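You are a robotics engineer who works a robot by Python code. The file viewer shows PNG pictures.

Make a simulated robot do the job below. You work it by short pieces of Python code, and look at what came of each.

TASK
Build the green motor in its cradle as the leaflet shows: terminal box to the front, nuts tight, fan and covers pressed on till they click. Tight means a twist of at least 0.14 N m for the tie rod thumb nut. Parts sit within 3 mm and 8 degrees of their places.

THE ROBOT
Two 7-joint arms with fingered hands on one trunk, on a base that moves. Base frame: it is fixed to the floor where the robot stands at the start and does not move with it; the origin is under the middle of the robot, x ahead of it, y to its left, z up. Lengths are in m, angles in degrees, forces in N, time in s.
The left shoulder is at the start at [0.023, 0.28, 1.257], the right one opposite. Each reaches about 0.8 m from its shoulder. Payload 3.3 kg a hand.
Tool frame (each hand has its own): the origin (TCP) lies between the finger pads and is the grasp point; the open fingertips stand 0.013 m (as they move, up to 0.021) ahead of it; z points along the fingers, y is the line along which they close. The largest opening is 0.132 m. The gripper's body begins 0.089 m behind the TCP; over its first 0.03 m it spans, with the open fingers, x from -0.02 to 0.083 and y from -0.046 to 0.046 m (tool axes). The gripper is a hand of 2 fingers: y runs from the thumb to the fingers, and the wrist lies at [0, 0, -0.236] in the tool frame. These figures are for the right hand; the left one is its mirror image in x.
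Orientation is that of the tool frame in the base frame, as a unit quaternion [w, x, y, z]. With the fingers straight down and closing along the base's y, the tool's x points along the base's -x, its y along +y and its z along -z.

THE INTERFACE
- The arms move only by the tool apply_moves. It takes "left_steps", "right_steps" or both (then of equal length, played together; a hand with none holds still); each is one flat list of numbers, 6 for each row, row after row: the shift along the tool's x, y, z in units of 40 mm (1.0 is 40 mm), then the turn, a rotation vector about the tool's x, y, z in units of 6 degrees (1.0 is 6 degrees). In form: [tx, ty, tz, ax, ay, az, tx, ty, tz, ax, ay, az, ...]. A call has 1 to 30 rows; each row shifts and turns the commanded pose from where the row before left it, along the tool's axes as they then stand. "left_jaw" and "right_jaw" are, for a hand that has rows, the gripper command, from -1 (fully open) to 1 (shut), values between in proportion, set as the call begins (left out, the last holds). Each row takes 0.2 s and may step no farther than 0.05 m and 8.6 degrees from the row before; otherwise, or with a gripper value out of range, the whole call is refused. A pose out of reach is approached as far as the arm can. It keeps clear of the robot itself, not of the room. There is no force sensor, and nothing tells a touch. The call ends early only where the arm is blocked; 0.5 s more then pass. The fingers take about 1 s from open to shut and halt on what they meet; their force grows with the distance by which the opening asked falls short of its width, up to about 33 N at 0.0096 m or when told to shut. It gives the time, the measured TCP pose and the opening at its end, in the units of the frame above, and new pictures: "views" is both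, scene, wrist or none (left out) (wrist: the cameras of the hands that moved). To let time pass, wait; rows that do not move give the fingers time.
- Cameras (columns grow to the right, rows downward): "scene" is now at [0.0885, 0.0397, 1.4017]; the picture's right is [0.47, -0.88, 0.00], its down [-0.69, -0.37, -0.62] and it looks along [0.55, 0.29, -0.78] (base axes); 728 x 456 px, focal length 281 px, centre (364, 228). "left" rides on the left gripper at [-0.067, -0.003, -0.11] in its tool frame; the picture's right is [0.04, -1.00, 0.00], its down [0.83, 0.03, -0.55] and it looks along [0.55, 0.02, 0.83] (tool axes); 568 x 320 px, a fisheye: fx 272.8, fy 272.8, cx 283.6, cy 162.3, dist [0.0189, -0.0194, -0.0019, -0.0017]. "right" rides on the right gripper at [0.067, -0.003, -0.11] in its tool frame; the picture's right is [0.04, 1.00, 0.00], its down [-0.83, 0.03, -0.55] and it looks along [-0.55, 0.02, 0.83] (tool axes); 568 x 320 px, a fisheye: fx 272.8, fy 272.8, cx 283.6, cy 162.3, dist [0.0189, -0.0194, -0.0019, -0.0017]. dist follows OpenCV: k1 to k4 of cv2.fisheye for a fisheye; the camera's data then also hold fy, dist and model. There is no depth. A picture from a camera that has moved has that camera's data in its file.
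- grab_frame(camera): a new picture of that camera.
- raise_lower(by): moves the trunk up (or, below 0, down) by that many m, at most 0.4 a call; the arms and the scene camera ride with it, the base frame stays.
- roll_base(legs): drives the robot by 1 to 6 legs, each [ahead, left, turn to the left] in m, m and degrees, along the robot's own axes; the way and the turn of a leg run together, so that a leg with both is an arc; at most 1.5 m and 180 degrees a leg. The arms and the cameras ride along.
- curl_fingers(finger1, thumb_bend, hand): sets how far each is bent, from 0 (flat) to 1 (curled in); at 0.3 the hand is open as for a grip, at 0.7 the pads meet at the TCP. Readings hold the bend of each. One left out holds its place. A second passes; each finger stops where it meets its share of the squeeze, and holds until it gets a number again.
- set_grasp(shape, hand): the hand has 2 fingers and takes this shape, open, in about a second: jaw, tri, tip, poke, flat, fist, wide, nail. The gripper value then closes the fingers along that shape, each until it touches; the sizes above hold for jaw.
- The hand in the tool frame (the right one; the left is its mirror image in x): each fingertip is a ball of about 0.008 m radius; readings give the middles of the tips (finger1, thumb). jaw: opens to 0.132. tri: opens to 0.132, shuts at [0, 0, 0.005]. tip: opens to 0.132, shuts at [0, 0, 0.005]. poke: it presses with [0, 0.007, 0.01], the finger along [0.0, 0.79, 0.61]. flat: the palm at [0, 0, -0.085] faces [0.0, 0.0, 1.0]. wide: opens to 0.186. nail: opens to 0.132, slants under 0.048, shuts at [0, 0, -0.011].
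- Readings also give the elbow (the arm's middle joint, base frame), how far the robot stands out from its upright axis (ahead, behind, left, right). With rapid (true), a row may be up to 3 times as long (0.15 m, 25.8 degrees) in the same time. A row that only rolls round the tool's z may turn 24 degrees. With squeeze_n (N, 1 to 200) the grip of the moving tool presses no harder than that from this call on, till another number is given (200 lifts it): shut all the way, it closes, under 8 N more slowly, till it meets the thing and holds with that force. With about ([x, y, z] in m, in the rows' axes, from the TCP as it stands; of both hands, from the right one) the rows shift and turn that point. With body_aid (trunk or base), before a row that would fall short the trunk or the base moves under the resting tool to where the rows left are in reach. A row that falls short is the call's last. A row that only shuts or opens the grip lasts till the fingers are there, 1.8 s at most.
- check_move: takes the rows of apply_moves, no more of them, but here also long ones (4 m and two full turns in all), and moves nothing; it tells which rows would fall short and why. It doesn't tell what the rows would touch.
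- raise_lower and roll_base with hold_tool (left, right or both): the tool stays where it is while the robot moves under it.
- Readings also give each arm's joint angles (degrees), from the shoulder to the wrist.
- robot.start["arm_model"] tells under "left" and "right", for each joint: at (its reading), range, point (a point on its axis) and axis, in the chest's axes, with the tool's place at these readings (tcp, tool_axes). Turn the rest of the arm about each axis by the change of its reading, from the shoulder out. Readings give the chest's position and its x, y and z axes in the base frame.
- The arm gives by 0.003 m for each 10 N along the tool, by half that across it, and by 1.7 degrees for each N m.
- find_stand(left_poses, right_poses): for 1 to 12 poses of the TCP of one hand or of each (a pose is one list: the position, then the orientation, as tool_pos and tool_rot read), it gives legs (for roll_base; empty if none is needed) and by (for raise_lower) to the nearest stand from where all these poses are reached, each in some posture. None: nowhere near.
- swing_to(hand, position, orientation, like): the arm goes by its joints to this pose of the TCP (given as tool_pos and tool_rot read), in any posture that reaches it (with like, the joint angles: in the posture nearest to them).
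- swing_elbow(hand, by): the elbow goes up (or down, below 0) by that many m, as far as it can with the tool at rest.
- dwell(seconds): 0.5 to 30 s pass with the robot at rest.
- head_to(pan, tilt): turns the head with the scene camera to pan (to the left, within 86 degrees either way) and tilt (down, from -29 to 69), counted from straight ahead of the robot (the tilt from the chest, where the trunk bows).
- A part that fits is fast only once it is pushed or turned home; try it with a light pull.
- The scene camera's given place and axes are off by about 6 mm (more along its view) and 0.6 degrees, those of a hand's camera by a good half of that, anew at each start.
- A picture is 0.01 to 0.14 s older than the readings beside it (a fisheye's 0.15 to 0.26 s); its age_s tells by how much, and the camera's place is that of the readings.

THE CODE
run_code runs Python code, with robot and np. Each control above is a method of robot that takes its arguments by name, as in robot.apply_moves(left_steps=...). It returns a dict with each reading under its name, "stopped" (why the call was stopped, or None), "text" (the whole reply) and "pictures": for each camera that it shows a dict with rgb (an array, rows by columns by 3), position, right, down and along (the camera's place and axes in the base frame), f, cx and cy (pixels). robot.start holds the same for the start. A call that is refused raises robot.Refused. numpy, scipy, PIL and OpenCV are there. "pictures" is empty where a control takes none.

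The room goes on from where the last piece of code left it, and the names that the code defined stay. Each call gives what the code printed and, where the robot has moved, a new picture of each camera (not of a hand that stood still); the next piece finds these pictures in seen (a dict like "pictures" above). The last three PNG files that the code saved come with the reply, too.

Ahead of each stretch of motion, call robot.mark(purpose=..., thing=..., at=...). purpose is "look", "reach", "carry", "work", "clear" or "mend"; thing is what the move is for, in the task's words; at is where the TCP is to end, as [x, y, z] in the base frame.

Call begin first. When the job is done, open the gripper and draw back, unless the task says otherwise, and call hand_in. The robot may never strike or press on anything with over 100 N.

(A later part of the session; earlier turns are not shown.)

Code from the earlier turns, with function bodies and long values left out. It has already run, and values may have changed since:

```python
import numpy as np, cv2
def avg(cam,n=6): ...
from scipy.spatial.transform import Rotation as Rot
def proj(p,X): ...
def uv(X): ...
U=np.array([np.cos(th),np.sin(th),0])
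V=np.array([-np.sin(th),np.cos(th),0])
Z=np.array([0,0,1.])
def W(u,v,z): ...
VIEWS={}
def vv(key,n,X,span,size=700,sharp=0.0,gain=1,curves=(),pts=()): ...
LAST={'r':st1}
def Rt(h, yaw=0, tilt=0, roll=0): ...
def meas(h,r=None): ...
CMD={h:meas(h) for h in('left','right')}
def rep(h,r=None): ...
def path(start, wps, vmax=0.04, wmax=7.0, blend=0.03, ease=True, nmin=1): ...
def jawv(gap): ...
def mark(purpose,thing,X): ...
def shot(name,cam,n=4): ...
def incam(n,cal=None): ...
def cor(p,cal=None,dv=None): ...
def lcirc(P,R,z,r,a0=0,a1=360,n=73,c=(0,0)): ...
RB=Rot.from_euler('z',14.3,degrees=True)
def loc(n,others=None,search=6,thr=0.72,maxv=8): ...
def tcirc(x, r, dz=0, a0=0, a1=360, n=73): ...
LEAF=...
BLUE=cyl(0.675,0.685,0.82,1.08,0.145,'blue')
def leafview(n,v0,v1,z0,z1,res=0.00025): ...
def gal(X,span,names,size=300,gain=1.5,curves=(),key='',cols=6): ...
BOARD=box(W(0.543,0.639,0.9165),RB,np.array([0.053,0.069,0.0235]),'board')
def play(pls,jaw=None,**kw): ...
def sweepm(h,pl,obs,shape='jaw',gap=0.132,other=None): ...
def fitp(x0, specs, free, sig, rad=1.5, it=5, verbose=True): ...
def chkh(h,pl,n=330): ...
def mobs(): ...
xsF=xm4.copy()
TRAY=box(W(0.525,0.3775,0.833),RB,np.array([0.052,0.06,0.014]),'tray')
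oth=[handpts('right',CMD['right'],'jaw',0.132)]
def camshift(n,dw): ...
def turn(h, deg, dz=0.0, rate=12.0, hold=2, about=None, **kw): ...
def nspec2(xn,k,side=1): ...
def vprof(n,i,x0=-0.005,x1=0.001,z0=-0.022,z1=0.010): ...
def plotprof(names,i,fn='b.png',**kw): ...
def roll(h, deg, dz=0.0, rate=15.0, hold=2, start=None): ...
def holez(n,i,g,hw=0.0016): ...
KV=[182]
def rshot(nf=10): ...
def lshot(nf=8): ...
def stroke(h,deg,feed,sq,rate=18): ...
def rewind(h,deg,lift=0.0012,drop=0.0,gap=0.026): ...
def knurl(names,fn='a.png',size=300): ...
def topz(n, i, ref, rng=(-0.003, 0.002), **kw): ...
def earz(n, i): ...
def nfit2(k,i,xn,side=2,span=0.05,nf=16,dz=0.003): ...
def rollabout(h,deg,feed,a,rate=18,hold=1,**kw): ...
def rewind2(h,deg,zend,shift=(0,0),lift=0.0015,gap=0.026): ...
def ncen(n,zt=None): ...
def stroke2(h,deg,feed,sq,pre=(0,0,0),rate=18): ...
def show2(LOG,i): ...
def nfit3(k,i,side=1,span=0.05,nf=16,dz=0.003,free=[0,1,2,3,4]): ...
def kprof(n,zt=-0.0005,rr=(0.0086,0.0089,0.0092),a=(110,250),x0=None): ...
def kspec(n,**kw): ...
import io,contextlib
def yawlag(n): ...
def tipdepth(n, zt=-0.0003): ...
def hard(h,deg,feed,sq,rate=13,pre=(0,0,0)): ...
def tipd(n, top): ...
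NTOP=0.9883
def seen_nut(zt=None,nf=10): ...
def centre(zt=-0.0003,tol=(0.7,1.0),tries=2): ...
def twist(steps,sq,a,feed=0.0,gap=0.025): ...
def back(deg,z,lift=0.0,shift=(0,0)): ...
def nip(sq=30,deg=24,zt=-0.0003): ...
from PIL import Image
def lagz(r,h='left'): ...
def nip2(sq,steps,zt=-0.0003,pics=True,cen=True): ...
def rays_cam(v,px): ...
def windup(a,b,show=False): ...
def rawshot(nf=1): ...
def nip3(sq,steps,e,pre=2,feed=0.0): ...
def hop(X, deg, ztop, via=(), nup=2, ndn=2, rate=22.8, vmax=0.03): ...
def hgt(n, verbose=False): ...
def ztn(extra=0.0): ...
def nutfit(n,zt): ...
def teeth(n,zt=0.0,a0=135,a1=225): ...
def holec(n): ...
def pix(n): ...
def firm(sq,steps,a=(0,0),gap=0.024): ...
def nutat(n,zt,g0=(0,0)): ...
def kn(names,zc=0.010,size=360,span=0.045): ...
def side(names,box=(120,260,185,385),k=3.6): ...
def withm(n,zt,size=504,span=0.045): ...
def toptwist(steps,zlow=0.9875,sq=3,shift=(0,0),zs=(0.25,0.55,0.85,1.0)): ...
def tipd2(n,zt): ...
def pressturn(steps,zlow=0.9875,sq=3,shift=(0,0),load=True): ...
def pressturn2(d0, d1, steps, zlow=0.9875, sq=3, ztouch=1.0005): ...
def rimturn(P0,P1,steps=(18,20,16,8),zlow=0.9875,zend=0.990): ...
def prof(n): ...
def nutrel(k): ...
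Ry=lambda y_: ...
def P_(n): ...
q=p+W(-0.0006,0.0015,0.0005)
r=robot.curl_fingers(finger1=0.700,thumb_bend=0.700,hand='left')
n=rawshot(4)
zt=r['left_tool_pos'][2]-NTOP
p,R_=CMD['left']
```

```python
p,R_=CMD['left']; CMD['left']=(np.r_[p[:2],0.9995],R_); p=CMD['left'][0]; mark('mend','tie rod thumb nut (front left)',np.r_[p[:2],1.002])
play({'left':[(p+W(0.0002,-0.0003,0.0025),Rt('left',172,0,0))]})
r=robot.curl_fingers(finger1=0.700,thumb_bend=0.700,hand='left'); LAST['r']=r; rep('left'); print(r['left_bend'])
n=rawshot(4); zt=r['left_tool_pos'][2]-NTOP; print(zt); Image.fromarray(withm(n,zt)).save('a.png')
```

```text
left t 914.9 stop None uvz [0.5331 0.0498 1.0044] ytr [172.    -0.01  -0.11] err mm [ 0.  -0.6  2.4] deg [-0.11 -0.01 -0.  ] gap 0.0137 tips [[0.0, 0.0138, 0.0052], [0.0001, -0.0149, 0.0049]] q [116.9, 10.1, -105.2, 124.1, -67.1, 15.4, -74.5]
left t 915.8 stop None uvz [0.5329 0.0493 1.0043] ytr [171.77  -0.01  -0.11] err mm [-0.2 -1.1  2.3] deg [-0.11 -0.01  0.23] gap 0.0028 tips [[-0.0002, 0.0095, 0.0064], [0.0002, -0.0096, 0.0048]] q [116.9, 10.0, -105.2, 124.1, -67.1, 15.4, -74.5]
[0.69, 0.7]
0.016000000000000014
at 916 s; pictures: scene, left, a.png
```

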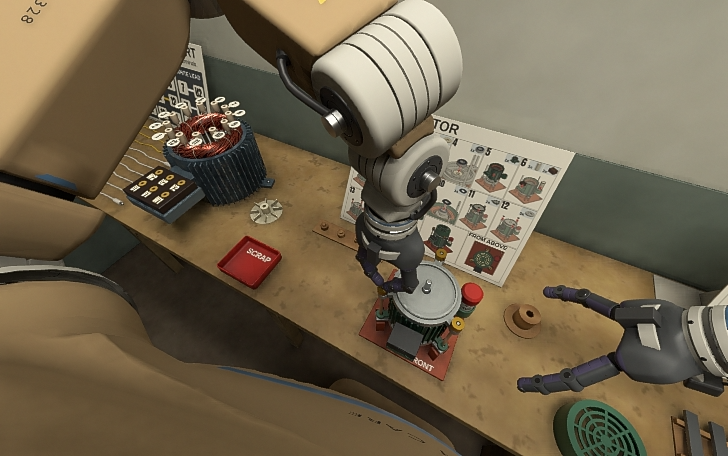

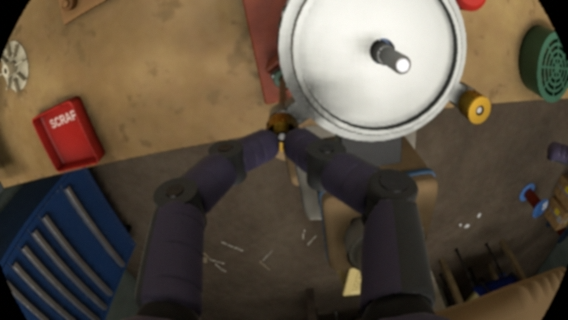

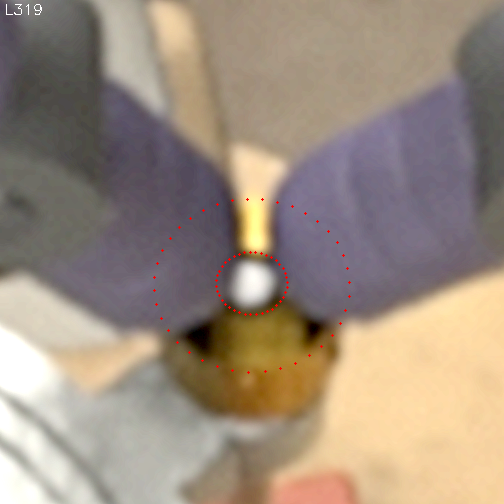

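```python
p,R_=CMD['left']; mark('work','tie rod thumb nut (front left)',np.r_[p[:2],0.988]); rz=lambda t_:R_*Rot.from_euler('z',t_,degrees=True)
pl=[]
for du,dv,z_,t_ in[(0,0,0.9995,0),(-0.1,0.1,0.9945,0),(-0.3,0.4,0.9905,4),(-0.5,0.6,0.9885,12),(-0.5,0.6,0.9885,30),(-0.6,0.7,0.9873,38),(-0.6,0.7,0.9873,57),(-0.6,0.7,0.9873,71),(-0.4,0.5,0.991,75),(-0.4,0.5,0.991,75)]:
    pl.append((np.r_[(p+W(du,dv,0)*1e-3)[:2],z_],rz(t_)))
r=play({'left':pl}); print(r['left_bend']); a=rawshot(1); r_='R%d'%KV[0]; KV[0]+=1; VIEWS[r_]=avg('right',1); z=r['left_tool_pos'][2]
Image.fromarray(np.hstack([withm(a,z-NTOP,504),side([r_])])).save('a.png')
```

```text
left t 918.3 stop None uvz [0.5335 0.0503 0.9991] ytr [97.14 -0.28 -0.19] err mm [ 0.8 -0.6  8.1] deg [-0.19 -0.28 -0.14] gap 0.0031 tips [[-0.0008, 0.0086, 0.0052], [0.0005, -0.0092, 0.0038]] q [118.9, 9.2, -109.7, 124.5, -62.1, 14.4, -148.9]
[0.69, 0.7]
at 919 s; pictures: scene, left, a.png
```

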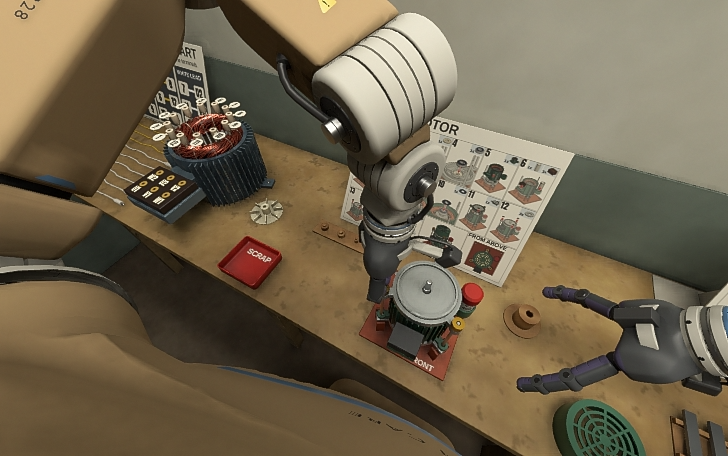

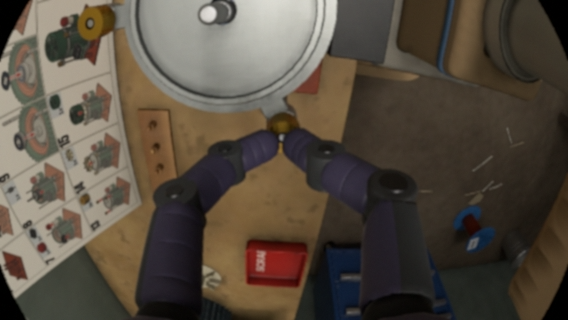

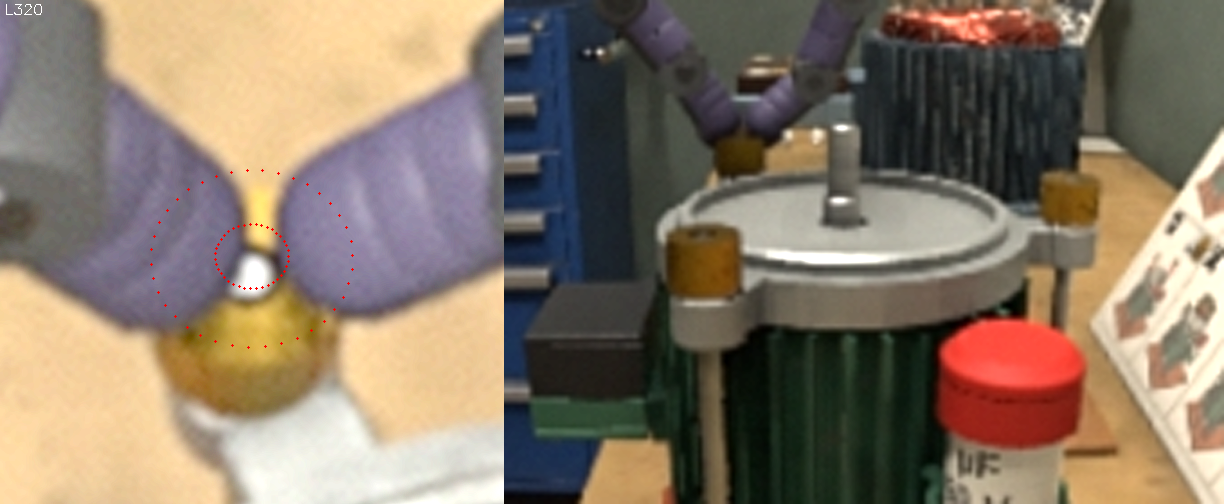

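```python
try:
    ims=[leafview(n,-0.17,0.27,0.82,0.93,res=0.0003) for n in ['L260','L263','L290']]
    ims=[i if isinstance(i,np.ndarray) else np.array(i) for i in ims]; Image.fromarray(np.vstack(ims)).save('a.png')
except Exception as e: print(e)
PF=W(0.6636,0.4562,0.835)
cand=[]
for n,v in VIEWS.items():
    try:
        d=PF-np.array(v['position']); px=proj(v,PF)
        if d@np.array(v['along'])>0 and 20<px[0]<v['rgb'].shape[1]-20 and 15<px[1]<v['rgb'].shape[0]-15: cand.append((round(float(np.linalg.norm(d)),3),n))
    except Exception as e: pass
print(sorted(cand)[:25])
```

```text
[(0.21, 'L196'), (0.213, 'L195'), (0.222, 'L194'), (0.222, 'L37'), (0.226, 'L38'), (0.226, 'L39'), (0.23, 'R37'), (0.233, 'R38'), (0.233, 'R39'), (0.24, 'L213'), (0.241, 'L214'), (0.242, 'L215'), (0.249, 'L212'), (0.254, 'L35'), (0.269, 'L40'), (0.275, 'R40'), (0.286, 'R35'), (0.286, 'R36'), (0.39, 'L41'), (0.397, 'R41'), (0.398, 'L9'), (0.438, 'L1'), (0.516, 'L244'), (0.536, 'L245'), (0.536, 'L247')]
at 919 s; pictures: a.png
```

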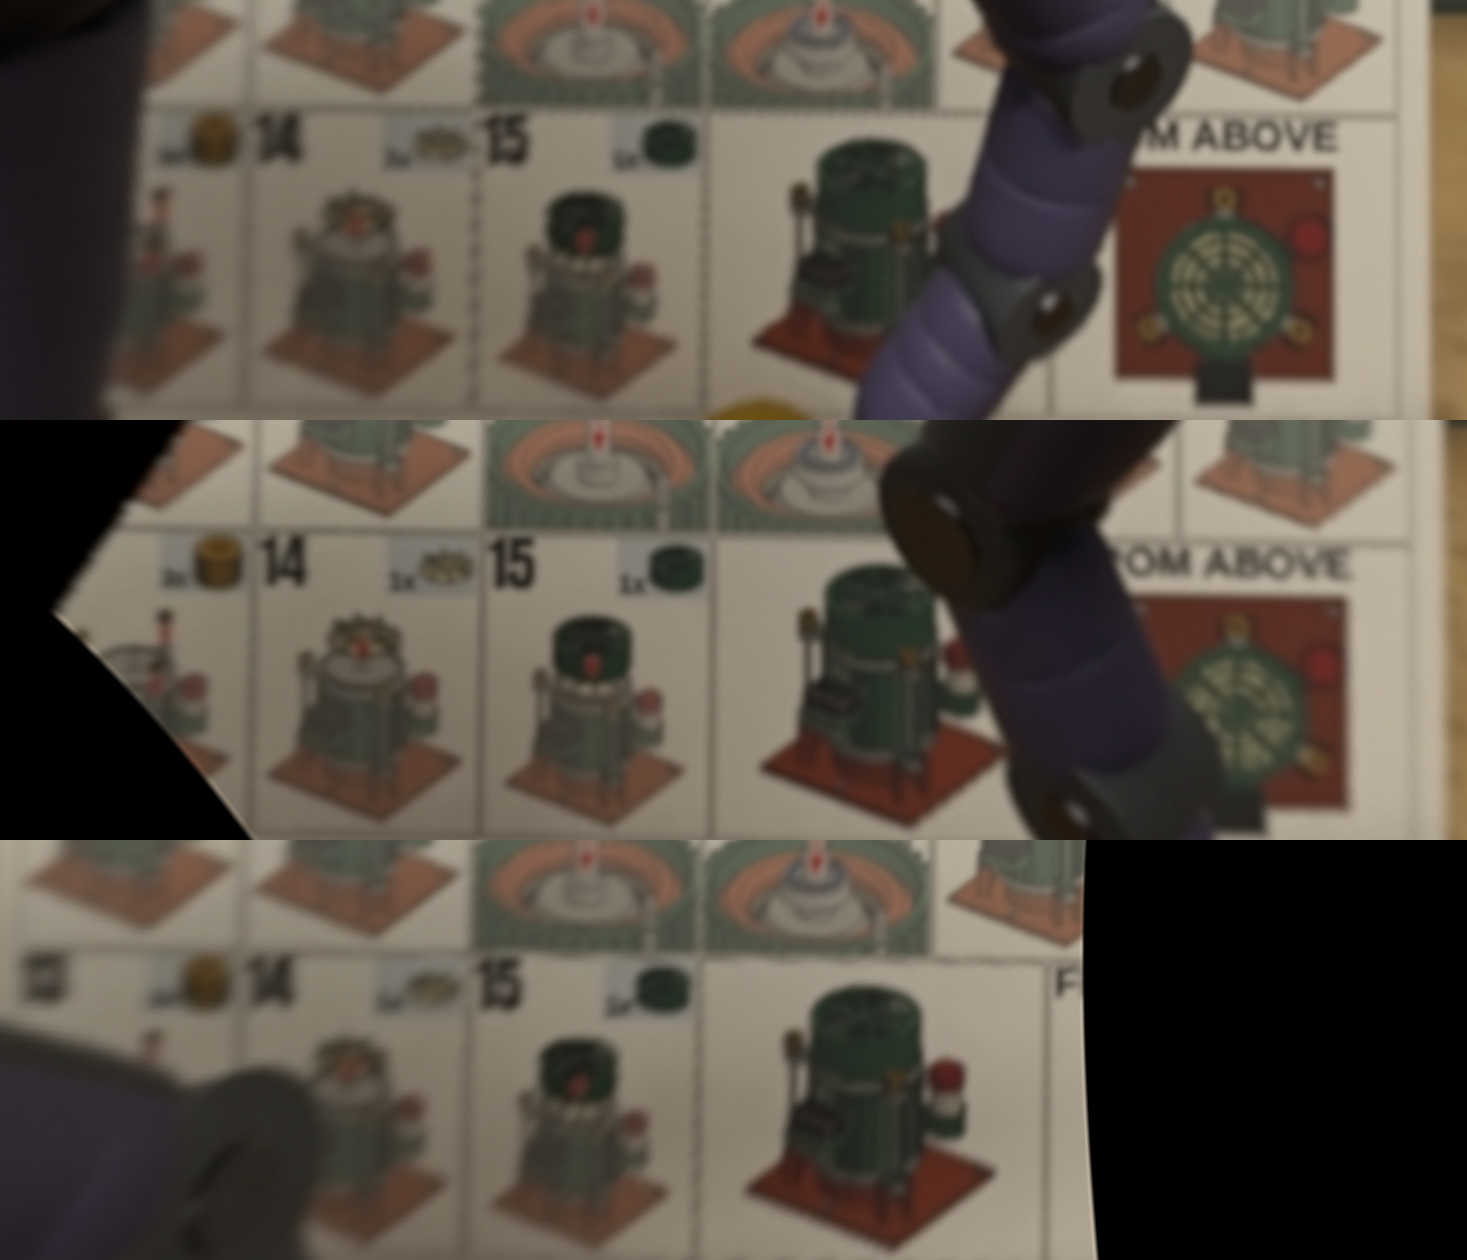

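```python
Image.fromarray(gal(PF,0.11,['L196','L194','L37','R37','R38','L213','L212','L35','R40'],size=480,gain=1.3,cols=3)).save('a.png')
print([ (n,np.round(uv(cor(n)['position']),3).tolist()) for n in ['L196','L194','L37','R37','R38','L213','L212','L35','R40']])
```

```text
[('L196', [0.554, 0.313, 0.947]), ('L194', [0.557, 0.313, 0.969]), ('L37', [0.8, 0.447, 1.013]), ('R37', [0.716, 0.313, 1.016]), ('R38', [0.718, 0.317, 1.02]), ('L213', [0.467, 0.539, 0.947]), ('L212', [0.467, 0.539, 0.967]), ('L35', [0.798, 0.447, 1.054]), ('R40', [0.721, 0.322, 1.072])]
at 919 s; pictures: a.png
```

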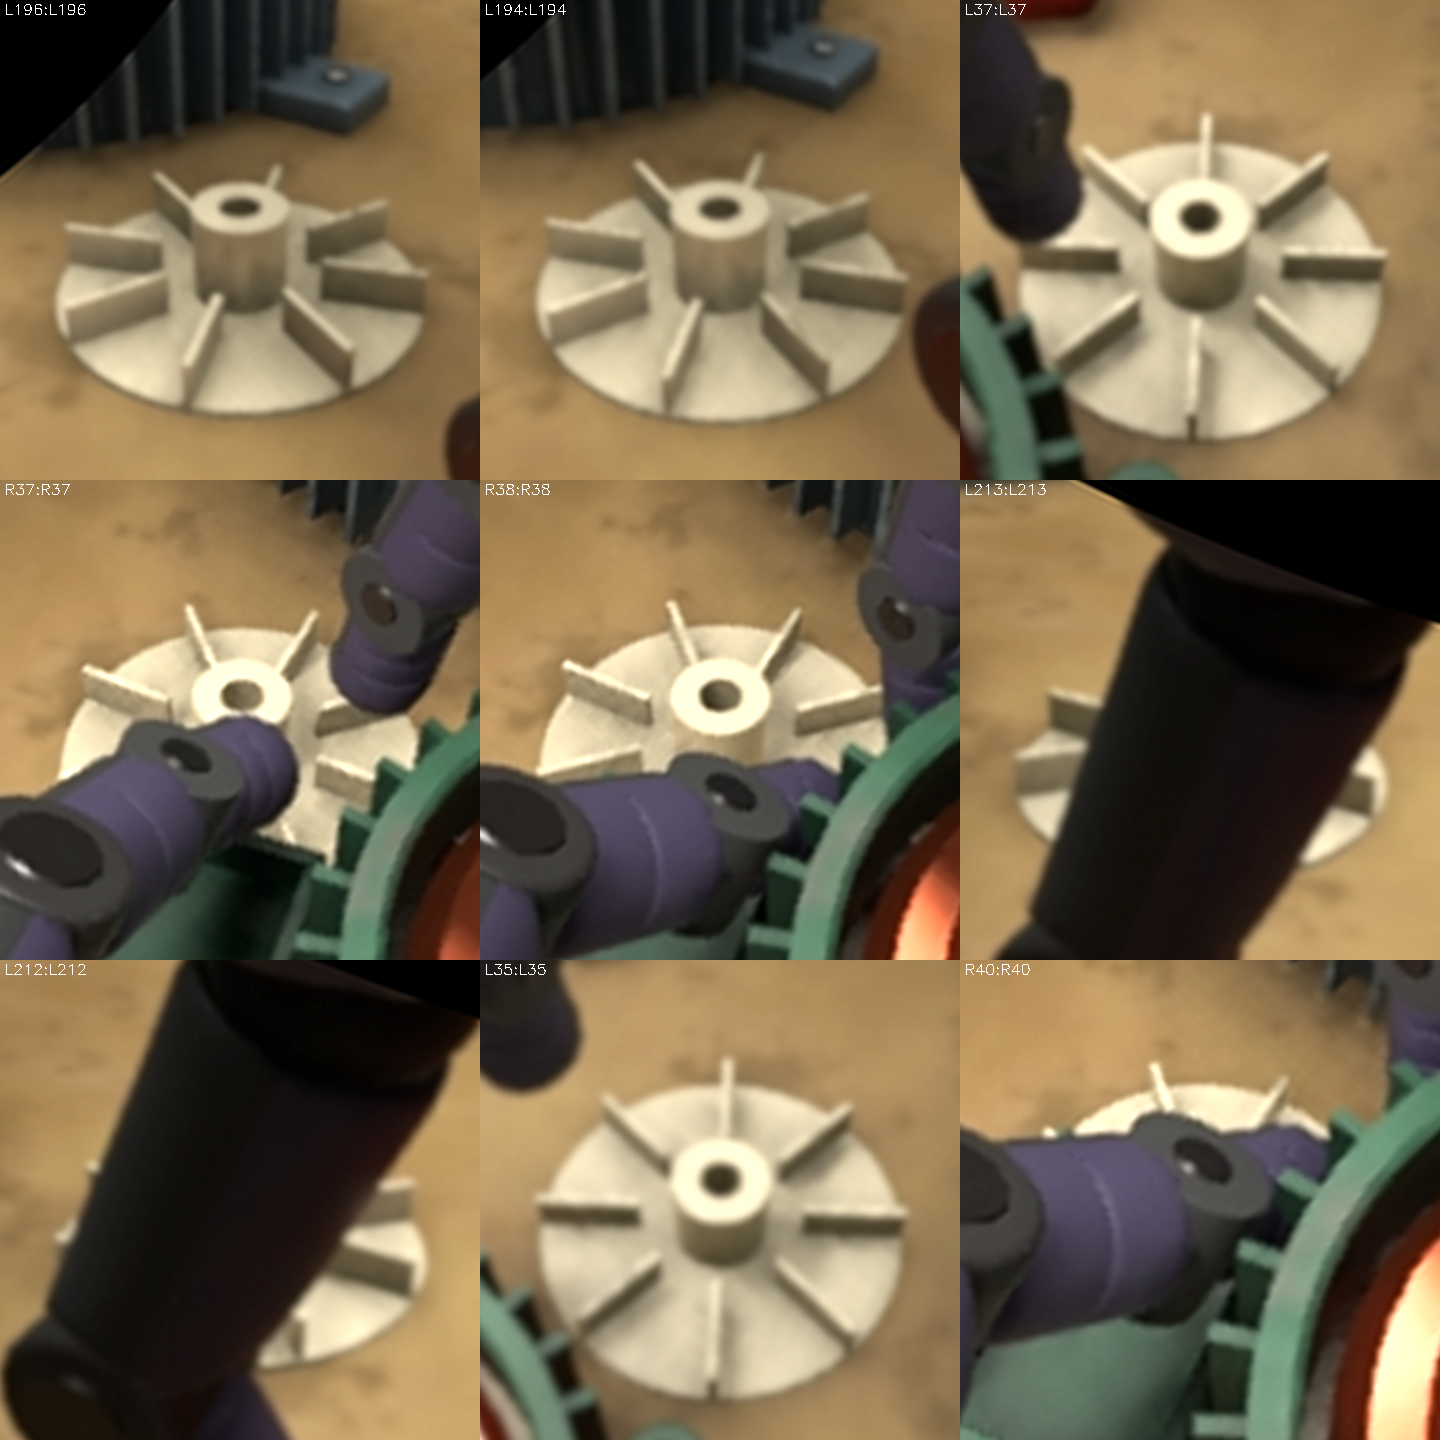

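```python
names=['L196','L194','L37','R38','L35']
def azc(n,P): d=uv(cor(n)['position']-P); return np.degrees(np.arctan2(d[1],d[0]))
x0=np.array([0.6636,0.4562,0.820,0,0,0, 0.042,0.0018,0.0108,0.024,0.0046]); sp=[]
for n in names:
    az=azc(n,PF); Pc=lambda x:W(x[0],x[1],x[2])
    if n!='R38': sp+=[(n,lambda x,az=az:lcirc(Pc(x),RB,x[7],x[6],az-45,az+60,50),{})]
    if n in('L37','L35','R38'): sp+=[(n,lambda x,az=az:lcirc(Pc(x),RB,x[7],x[6],az+115,az+215,50),{})]
    sp+=[(n,lambda x,az=az:lcirc(Pc(x),RB,x[9],x[10],0,360,30),{}),(n,lambda x,az=az:lcirc(Pc(x),RB,x[9],x[8],az-60,az+60,20),{})]
    if n in('L196','L194'): sp+=[(n,lambda x,az=az:lcirc(Pc(x),RB,x[9],x[8],az+140,az+220,12),{})]
x=fitp(x0,sp,[0,1,6,7,8,9,10],[3,3,2,1,2,3,1],rad=2.5); x=fitp(x,sp,[0,1,6,7,8,9,10],[3,3,2,1,2,3,1],rad=1.5); xfan=x; print(x)
def blades(x,a0,r0,r1,h,z0=None):
    out=[]
    for k in range(8):
        a_=np.radians(a0+45*k); e=np.cos(a_)*U+np.sin(a_)*V; P=W(x[0],x[1],x[2]); out.append(np.array([P+e*r0+Z*x[7],P+e*r0+Z*h,P+e*r1+Z*h,P+e*r1+Z*x[7]]))
    return out
Image.fromarray(np.hstack([vv('f',n,PF,0.105,size=480,gain=1.3,curves=[s[1](x) for s in sp if s[0]==n]+blades(x,-5,0.018,0.042,0.012)) for n in['L196','L37','L35']])).save('a.png')
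```

```text
fit [0.6636 0.4563 0.82  ] deg [0. 0. 0.] [0.0429 0.0019 0.0112 0.0238 0.0044] sd [0.04 0.05 0.05 0.08 0.05 0.05 0.05] n [50, 30, 20, 12, 50, 30, 20, 12, 50, 45, 30, 20, 47, 30, 20, 50, 48, 30, 20] med [0.07, -0.04, -0.06, -0.03, -0.05, -0.1, -0.06, 0.09, 0.22, -0.05, 0.08, 0.32, -0.04, 0.22, -0.06, -0.05, 0.08, -0.17, -0.11]
fit [0.6636 0.4563 0.82  ] deg [0. 0. 0.] [0.0429 0.0019 0.0112 0.0238 0.0044] sd [0.04 0.05 0.05 0.08 0.05 0.05 0.05] n [50, 30, 20, 12, 50, 30, 20, 12, 50, 47, 30, 20, 47, 30, 20, 50, 47, 30, 20] med [0.06, -0.06, -0.03, -0.06, -0.06, -0.06, -0.04, 0.18, 0.17, 0.05, 0.01, 0.2, -0.07, 0.33, -0.05, -0.08, 0.06, -0.11, -0.05]
[0.6636 0.4563 0.82   0.     0.     0.     0.0429 0.0019 0.0112 0.0238 0.0044]
at 919 s; pictures: a.png
```

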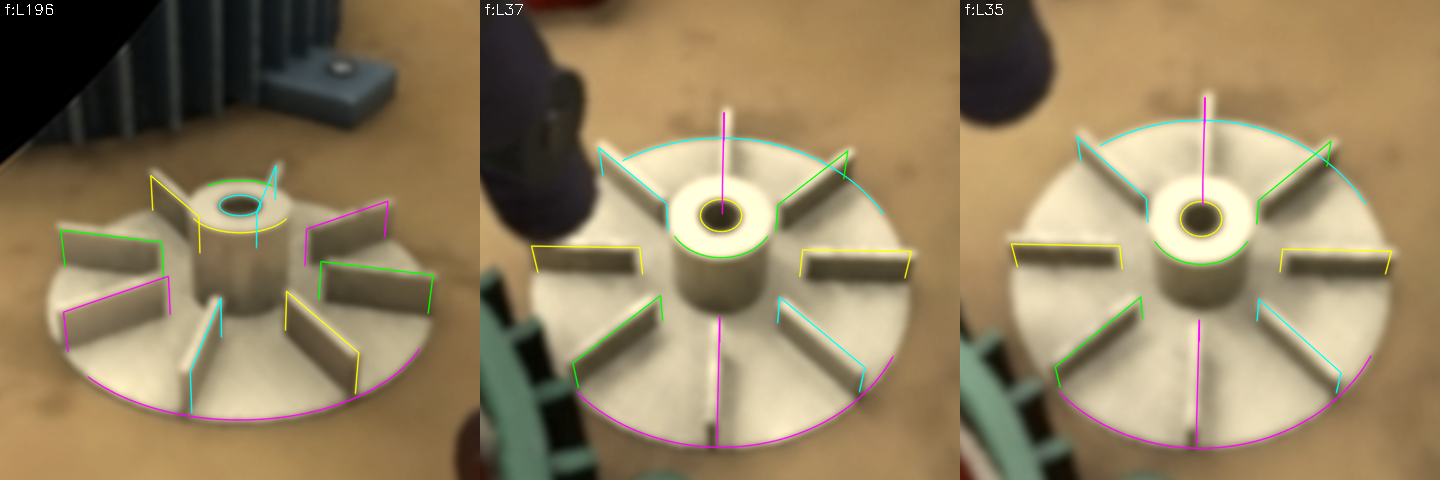

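```python
p,R_=CMD['left']; XF=W(0.6636,0.4563,0.862); pu=uv(p)
pl=[(np.r_[p[:2],1.002],R_)]+path((np.r_[p[:2],1.002],R_),[(W(pu[0],pu[1]+0.02,1.03),Ry(102)),(W(0.60,0.26,1.0),Ry(128)),(W(0.6636,0.445,0.91),Ry(149)),(XF,Ry(151.5))],vmax=0.042,wmax=8.0,blend=0.05)
cl=sweepm('left',pl[1:],mobs()+[LEAF,BLUE,BOARD,TRAY],gap=0.034); ok=chkh('left',pl+[(W(0.6636,0.4563,0.842),Ry(151.5))])
if ok:
    mark('reach','fan',XF); play({'left':pl+[pl[-1]]*2},{'left':jawv(0.034)},squeeze_n=6); n='L%d'%KV[0]; KV[0]+=1; shot(n,'left',6); loc(n,others=['L196','L194','L37','R38','L35','L212'])
    Image.fromarray(vv('f',n,PF,0.12,size=600,gain=1.3,curves=[lcirc(W(*xfan[:3]),RB,0.0238,0.0112),lcirc(W(*xfan[:3]),RB,0.0019,0.0429)])).save('a.png')
```

```text
left clearance mm [('rod120', (13.4, 'distal', 0)), ('shield', (14.1, 'distal', 0)), ('ring', (14.8, 'distal', 0)), ('stator', (26.0, 'distal', 0)), ('blue', (28.9, 'PIP', 13))]
16 left hand would fall short: row 11, 12, 13 (row 11: joint 3, 7 at its end (1 is at the shoulder); short by 0.039 m and 4.0 degrees; another posture of the arm reaches the last pose; with body_aid the robot looks for a place from which the rows are in reach)
at 923 s; pictures: scene
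```

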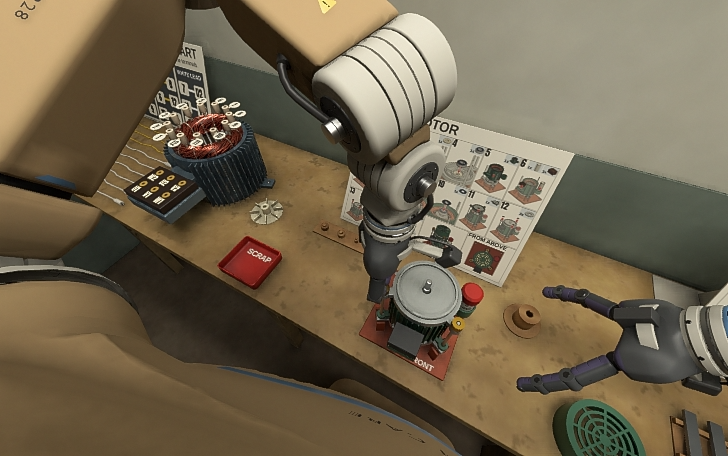

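```python
def planfan(yf):
    p,R_=CMD['left']; pu=uv(p); y0=97.0; f=lambda s:Ry(y0+(yf-y0)*s)
    return [(np.r_[p[:2],1.002],R_)]+path((np.r_[p[:2],1.002],R_),[(W(pu[0],pu[1]+0.02,1.03),f(0.09)),(W(0.60,0.26,1.0),f(0.6)),(W(0.6636,0.445,0.91),f(0.95)),(XF,f(1))],vmax=0.042,wmax=8.2,blend=0.05)
for yf in(196.5,241.5):
    pl=planfan(yf); cl=sweepm('left',pl[1:],mobs()+[LEAF,BLUE,BOARD,TRAY],gap=0.034); ok=chkh('left',pl+[(W(0.6636,0.4563,0.842),Ry(yf))])
```

```text
left clearance mm [('shield', (13.2, 'distal', 0)), ('rod120', (13.3, 'distal', 0)), ('ring', (13.9, 'distal', 0)), ('stator', (25.0, 'distal', 0)), ('blue', (26.8, 'PIP', 14))]
17 every row is in reach
left clearance mm [('blue', (0.4, 'camera', 19)), ('shield', (11.9, 'distal', 0)), ('ring', (12.6, 'distal', 0)), ('rod120', (13.2, 'distal', 0)), ('stator', (23.7, 'distal', 0))]
22 every row is in reach
at 927 s; pictures: scene
```

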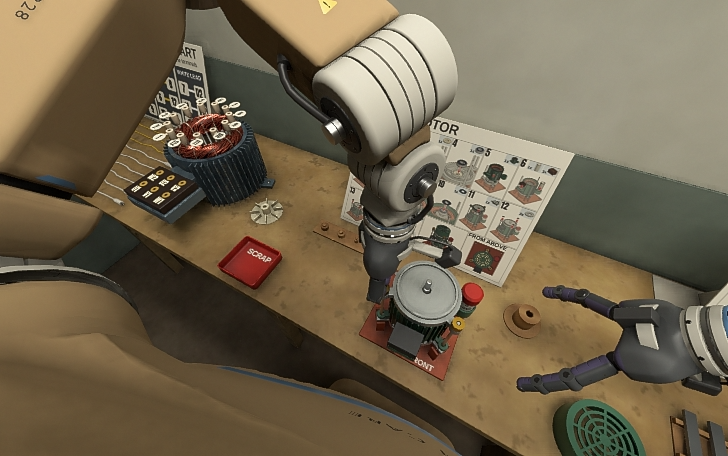

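```python
pl=planfan(196.5); cl=sweepm('left',pl[1:]+[(W(0.6636,0.4563,0.842),Ry(196.5))],[LEAF,BLUE,BOARD,TRAY],gap=0.034)
if cl>12:
    mark('reach','fan',XF); play({'left':pl+[pl[-1]]*2},{'left':jawv(0.034)},squeeze_n=6); n='L%d'%KV[0]; KV[0]+=1; shot(n,'left',6); loc(n,others=['L196','L194','L37','R38','L35','L212'])
    Image.fromarray(vv('f',n,PF,0.12,size=600,gain=1.3,curves=[lcirc(W(*xfan[:3]),RB,0.0238,0.0112),lcirc(W(*xfan[:3]),RB,0.0019,0.0429)])).save('a.png')
```

```text
left clearance mm [('blue', (26.8, 'PIP', 14)), ('board', (74.2, 'PIP', 14)), ('tray', (81.8, 'distal', 15)), ('leaflet', (150.9, 'camera', 10))]
left t 931.9 stop None uvz [0.6631 0.4552 0.8625] ytr [-163.81    0.12    0.44] err mm [-0.5 -1.1  0.5] deg [0.44 0.12 0.31] gap 0.0345 tips [[0.0002, 0.0245, 0.0041], [0.0012, -0.0261, 0.0046]] q [96.2, 52.1, -127.3, 66.0, -60.2, 16.3, -146.8]
L322 matches [('L196', 61), ('L194', 52), ('L35', 49), ('L37', 40), ('R38', 13), ('L212', 12)]
L196 L322 61 0.44 | L194 L322 52 0.44 | L37 L322 40 0.39 | R38 L322 13 0.29 | L35 L322 49 0.29 | L212 L322 12 0.73 | 
L322 [-0.6  0.   0. ] [-0.18  0.04  0.08] | 
tool [0.6626 0.4555 0.8627] [-163.83    0.31    0.51]
at 932 s; pictures: scene, left, a.png
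```

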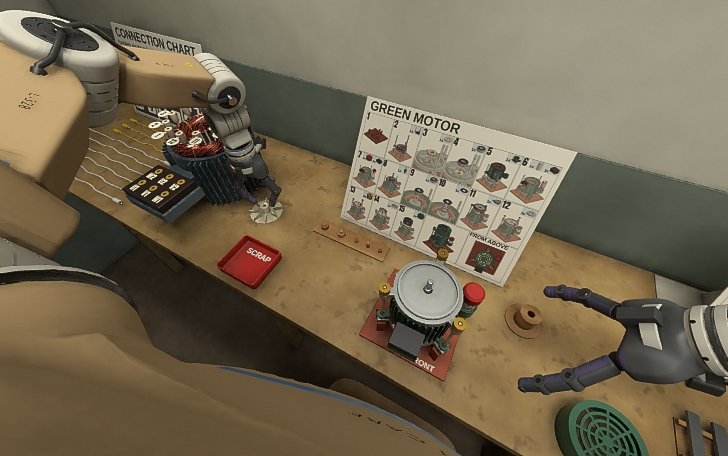

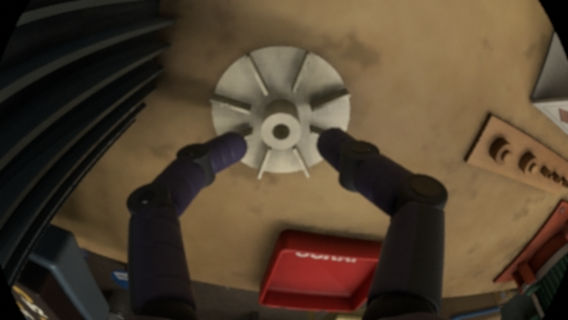

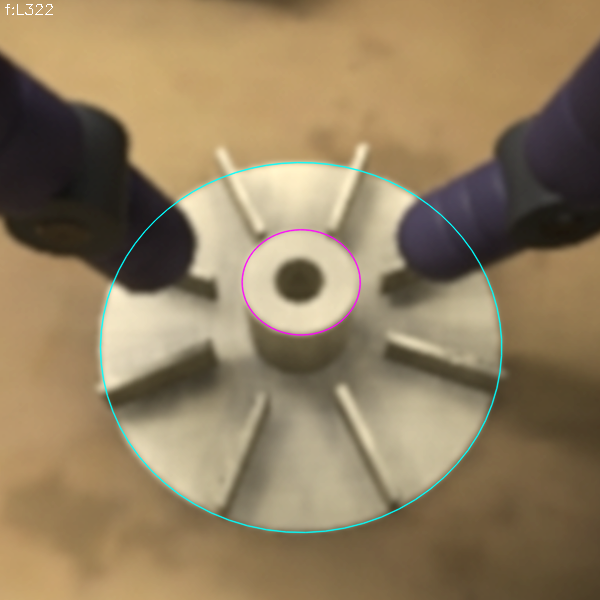

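```python
def fansp(c_,closed=False):
    # x: hub top centre in the tool frame, tilt about tool x and y
    sp=[(c_,lambda x:tcirc(x,0.0045,0,0,360,30),{}),(c_,lambda x:tcirc(x,0.0110,0,140,220,16),{}),(c_,lambda x:tcirc(x,0.0110,0,-15,15,8),{}),
        (c_,lambda x:tcirc(x,0.0428,0.0219,105,255,70),{}),(c_,lambda x:tcirc(x,0.0428,0.0219,-17,17,16),{}),(c_,lambda x:tcirc(x,0.0428,0.0219,28,50,10),{}),(c_,lambda x:tcirc(x,0.0428,0.0219,-50,-28,10),{})]
    return sp
def fanfit(n,x0,free=(0,1,2),sig=(3,3,3),show=True):
    c_=incam(n); sp=fansp(c_); x=np.array(x0,float)
    with contextlib.redirect_stdout(io.StringIO()): x=fitp(x,sp,list(free),list(sig),rad=3,verbose=False)
    x=fitp(x,sp,list(free),list(sig),rad=1.5)
    im=cv2.resize(np.clip(c_['rgb'][10:210,170:400].astype(np.float32)*1.3,0,255).astype(np.uint8),None,fx=3,fy=3,interpolation=cv2.INTER_CUBIC)
    for s in sp:
        for q in proj(c_,s[1](x)): cv2.circle(im,(int((q[0]-170+0.5)*3),int((q[1]-10+0.5)*3)),1,(255,0,0),-1)
    return x,im
Rm=meas('left')[1]; nz=Rm.inv().apply([0,0,-1.]); xf,im=fanfit(n,[0,0,0.8627-0.8438,-nz[1],nz[0],0]); print(np.round(xf[:3]*1e3,2))
ax=xf[:2]-xf[2]*nz[:2]/nz[2]; print('offset at the grip',ax*1e3)
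Image.fromarray(im).save('a.png')
if np.abs(ax).max()<0.004:
    p,R_=CMD['left']; D=R_.apply([ax[0],ax[1]-0.0004,0]); D[2]=-(xf[2]+0.0008)
    mark('reach','fan',p+D); play({'left':[(p+D*f,R_) for f in(0.35,0.75,1,1,1)]},{'left':jawv(0.030)})
    n=rawshot(4); xf,im=fanfit(n,[0,0,-0.0008,-nz[1],nz[0],0]); Image.fromarray(im).save('b.png')
```

```text
fit [-0.0014  0.0005  0.019 ] deg [-0.44 -0.12  0.  ] [] sd [0.09 0.06 0.17] n [30, 16, 8, 63, 16, 8, 7] med [-0.21, -0.13, 0.06, 0.11, -0.07, -0.28, 0.05]
[-1.36  0.5  19.03]
offset at the grip [-1.3202  0.3482]
left t 932.9 stop None uvz [0.6651 0.4569 0.8437] ytr [-163.81    0.12    0.44] err mm [0.2 0.3 1.5] deg [0.44 0.12 0.31] gap 0.0303 tips [[0.0001, 0.0217, 0.0054], [0.0005, -0.0244, 0.0034]] q [92.9, 50.8, -127.3, 63.4, -57.5, 16.7, -146.9]
fit [-0.0006  0.0008 -0.    ] deg [-0.44 -0.12  0.  ] [] sd [0.08 0.06 0.13] n [30, 16, 8, 68, 16, 10, 10] med [-0.36, -0.03, -0.02, -0.0, 0.11, -0.06, 0.03]
at 933 s; pictures: scene, left, a.png, b.png
```

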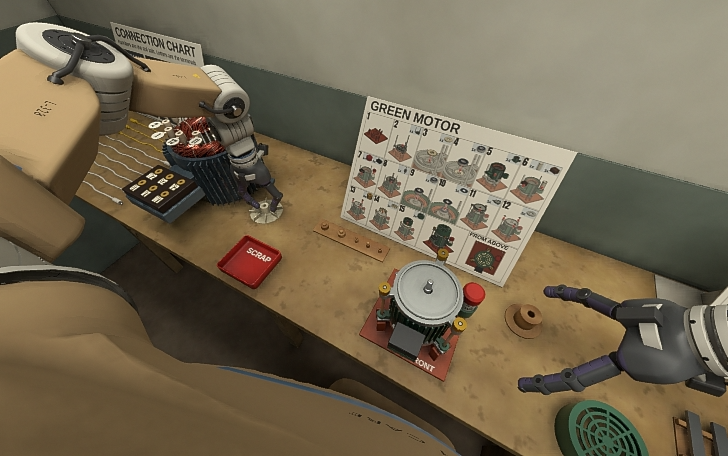

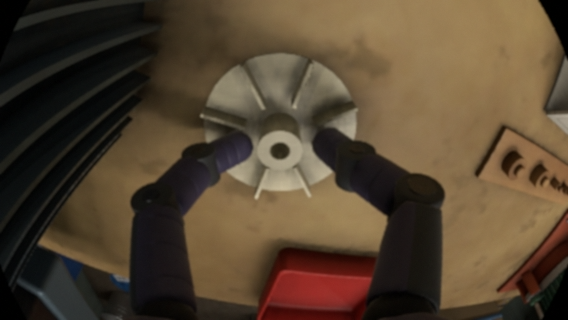

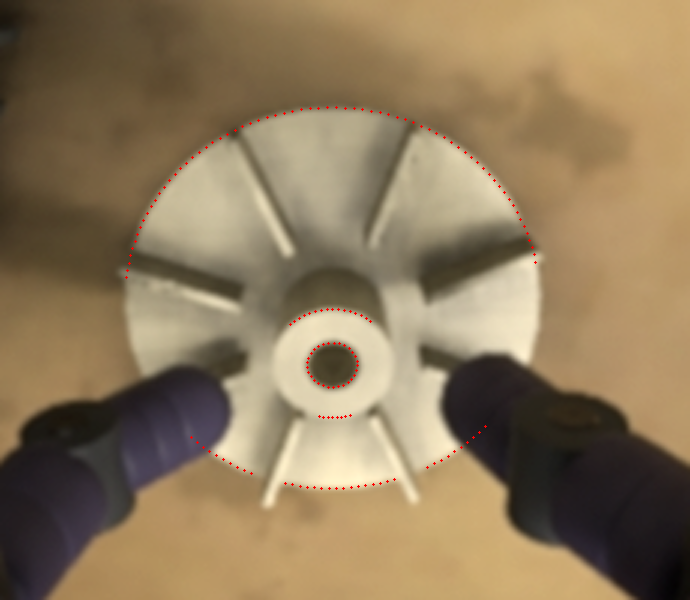

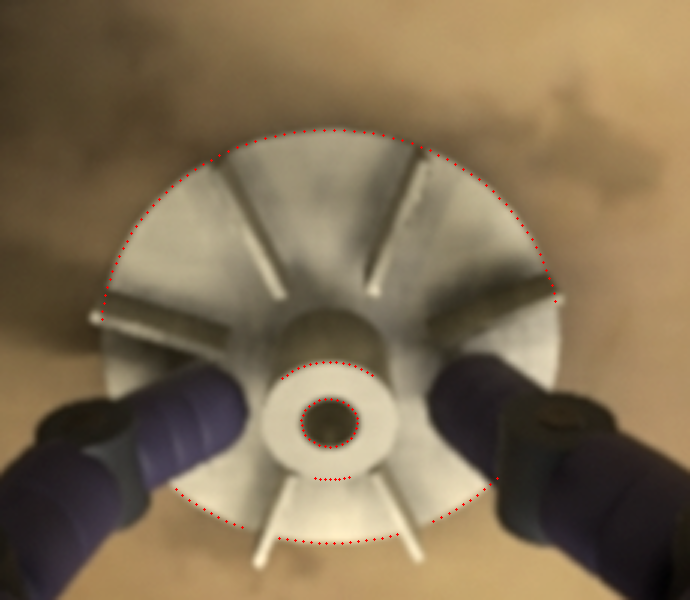

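```python
p,R_=CMD['left']; D=R_.apply([-0.0005,0.0002,0]); D[2]=-0.0014
play({'left':[(p+D,R_)]*5},{'left':1.0},squeeze_n=5); a=rawshot(2); xf,im1=fanfit(a,[0,0,-0.0014,-nz[1],nz[0],0],free=(0,1,2,3,4),sig=(3,3,3,50,50))
if abs(xf[0])<0.0015 and LAST['r']['left_finger_gap']>0.013:
    p,R_=CMD['left']; mark('carry','fan',W(0.5675,-0.011,1.04)); play({'left':[(p+Z*z_,R_) for z_ in(0.004,0.012,0.024,0.032,0.032)]}); b=rawshot(4)
    xf,im2=fanfit(b,xf,free=(0,1,2,3,4),sig=(3,3,3,50,50)); Image.fromarray(np.hstack([im1,im2])).save('a.png')
else: Image.fromarray(im1).save('a.png')
```

```text
left t 934.5 stop None uvz [0.6653 0.4563 0.8424] ytr [-163.81    0.12    0.44] err mm [ 0.  -0.7  1.6] deg [0.44 0.12 0.31] gap 0.0176 tips [[-0.0002, 0.0154, 0.0051], [-0.0003, -0.0171, 0.0037]] q [92.5, 50.5, -127.3, 62.9, -57.3, 16.9, -146.9]
fit [-0.0004 -0.0006 -0.0012] deg [-0.59  0.01  0.  ] [] sd [0.09 0.08 0.15 2.62 1.56] n [30, 16, 8, 64, 16, 10, 6] med [-0.34, 0.05, 0.13, -0.05, 0.02, -0.12, -0.01]
left t 935.6 stop None uvz [0.6672 0.4578 0.8743] ytr [-163.81    0.01    0.47] err mm [1.9 0.8 1.5] deg [0.47 0.01 0.31] gap 0.0176 tips [[-0.0002, 0.0154, 0.0051], [-0.0003, -0.0171, 0.0037]] q [98.0, 52.2, -127.3, 65.9, -62.0, 16.8, -147.5]
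fit [-0.0007 -0.0007 -0.0015] deg [-0.9  -0.15  0.  ] [] sd [0.08 0.07 0.15 2.48 1.52] n [30, 16, 8, 68, 16, 10, 5] med [-0.25, 0.06, 0.08, 0.0, -0.04, 0.0, 0.05]
at 936 s; pictures: scene, left, a.png
```

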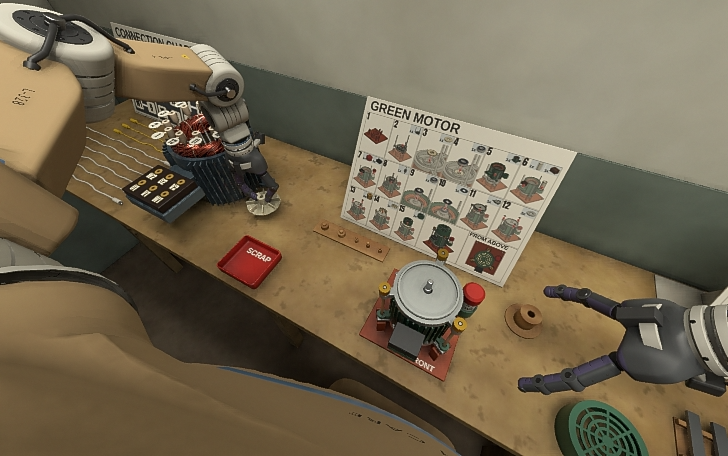

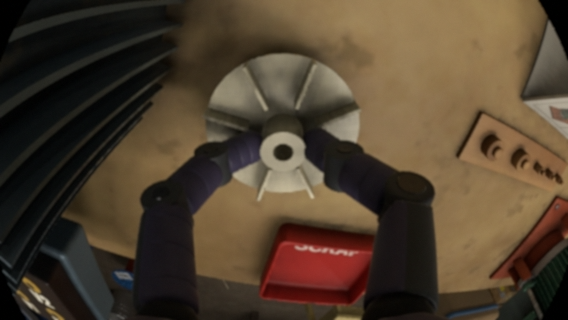

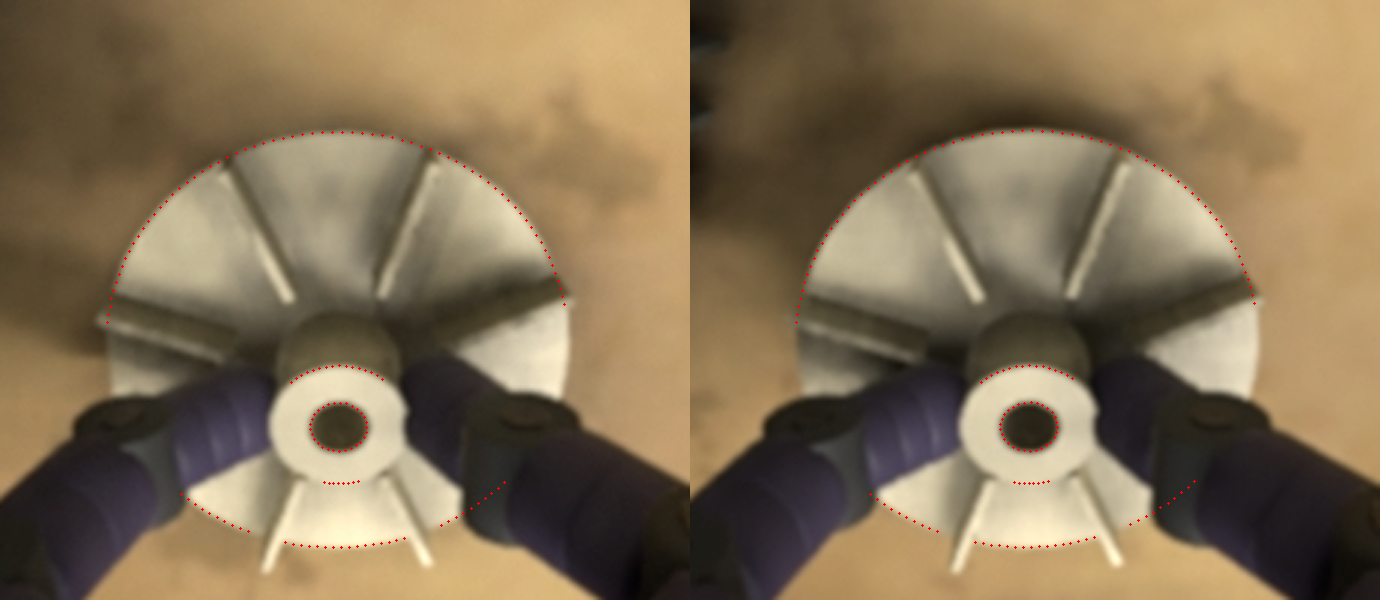

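```python
nr=rshot(8); KV[0]+=1; ns='S%d'%KV[0]; KV[0]+=1; shot(ns,'scene',6); loc(ns)
print(np.round(xsF,4))
PS=W(0.5675,-0.011,0.99)
cur=[lcirc(W(0.5675,-0.011,1.003),RB,0,0.0046),lcirc(W(0.5675,-0.011,0.9777),RB,0,0.0505),lcirc(W(0.5675,-0.011,0.9777),RB,0,0.047)]+[lcirc(W(u_,v_,NTOP),RB,0,0.0091) for u_,v_ in[(0.6375,-0.0108),(0.5328,0.05),(0.5325,-0.0712)]]
Image.fromarray(np.hstack([vv('a',nr,PS,0.19,size=720,gain=1.4,curves=cur),vv('b',ns,PS,0.19,size=720,gain=1.2,curves=cur)])).save('a.png')
```

```text
S327 matches [('S161', 996), ('S238', 993), ('S237', 951), ('S169', 894), ('S140', 837), ('S141', 834), ('S77', 833), ('S144', 831)]
S77 S327 80 0.33 | S140 S327 80 0.28 | S141 S327 80 0.29 | S144 S327 80 0.27 | S161 S327 80 0.26 | S169 S327 80 0.24 | S237 S327 80 0.21 | S238 S327 80 0.25 | 
S327 [-0.1 -0.1 -0.1] [-0.02 -0.01  0.01] | 
[ 0.5685 -0.0109  0.9579  0.      0.     -0.0052  0.0559  0.0039  0.0073]
at 936 s; pictures: a.png
```

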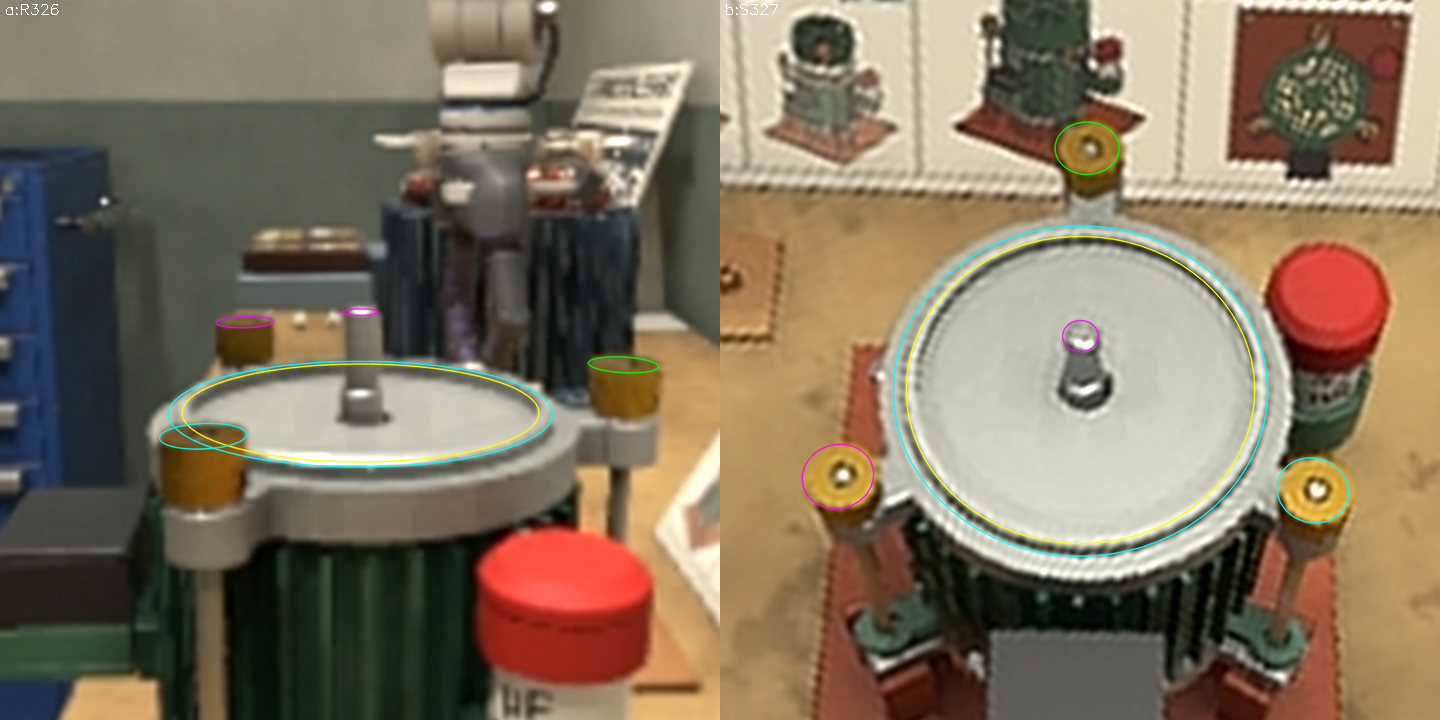

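```python
Rf=Ry(184); XH=W(0.568,-0.012,1.0325)-Rf.apply([-0.00076,-0.00033,0])+W(0.0003,0.0010,0)
pl=path(CMD['left'],[(W(0.655,0.44,0.97),Ry(195)),(W(0.60,0.22,1.06),Ry(190)),(W(0.569,0.0,1.055),Rf),(XH,Rf)],vmax=0.04,wmax=6.0,blend=0.06)
cl=sweepm('left',pl,mobs()+[LEAF,BLUE,BOARD,TRAY],gap=0.018,other=oth); ok=chkh('left',pl+[(XH-Z*0.035,Rf)])
print([np.round(uv(q[0]),3).tolist() for q in pl[-6:]])
if ok:
    mark('carry','fan',XH); play({'left':pl+[pl[-1]]*2}); nl='L%d'%KV[0]; shot(nl,'left',6); nr=rshot(8); KV[0]+=1
    xf,im=fanfit(nl,xf,free=(0,1,2,3,4),sig=(3,3,3,50,50))
    Image.fromarray(np.hstack([cv2.resize(im,(828,720)),vv('a',nr,W(0.568,-0.012,1.005),0.12,size=720,gain=1.4)])).save('a.png')
```

```text
left clearance mm [('shaft', (17.8, 'distal', 16)), ('blue', (30.2, 'PIP', 0)), ('ring', (40.7, 'distal', 16)), ('shield', (44.8, 'distal', 16)), ('rod120', (56.7, 'distal', 16))]
18 every row is in reach
[[0.587, 0.129, 1.058], [0.582, 0.091, 1.057], [0.577, 0.054, 1.056], [0.571, 0.016, 1.055], [0.568, -0.005, 1.044], [0.568, -0.011, 1.032]]
left t 940.3 stop None uvz [ 0.5674 -0.0095  1.0358] ytr [-175.77    0.06    0.34] err mm [-0.1  1.2  3.3] deg [ 0.34  0.05 -0.23] gap 0.0168 tips [[0.0003, 0.0164, 0.0042], [-0.0003, -0.0171, 0.0037]] q [121.9, -0.1, -106.5, 106.2, -64.9, 25.0, -68.5]
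fit [-0.0009 -0.0003 -0.0014] deg [-0.07  0.02  0.  ] [] sd [0.1  0.07 0.18 2.29 1.78] n [30, 16, 8, 62, 16, 10, 4] med [-0.17, -0.02, 0.3, -0.18, 0.06, -0.07, -0.06]
at 940 s; pictures: scene, left, a.png
```

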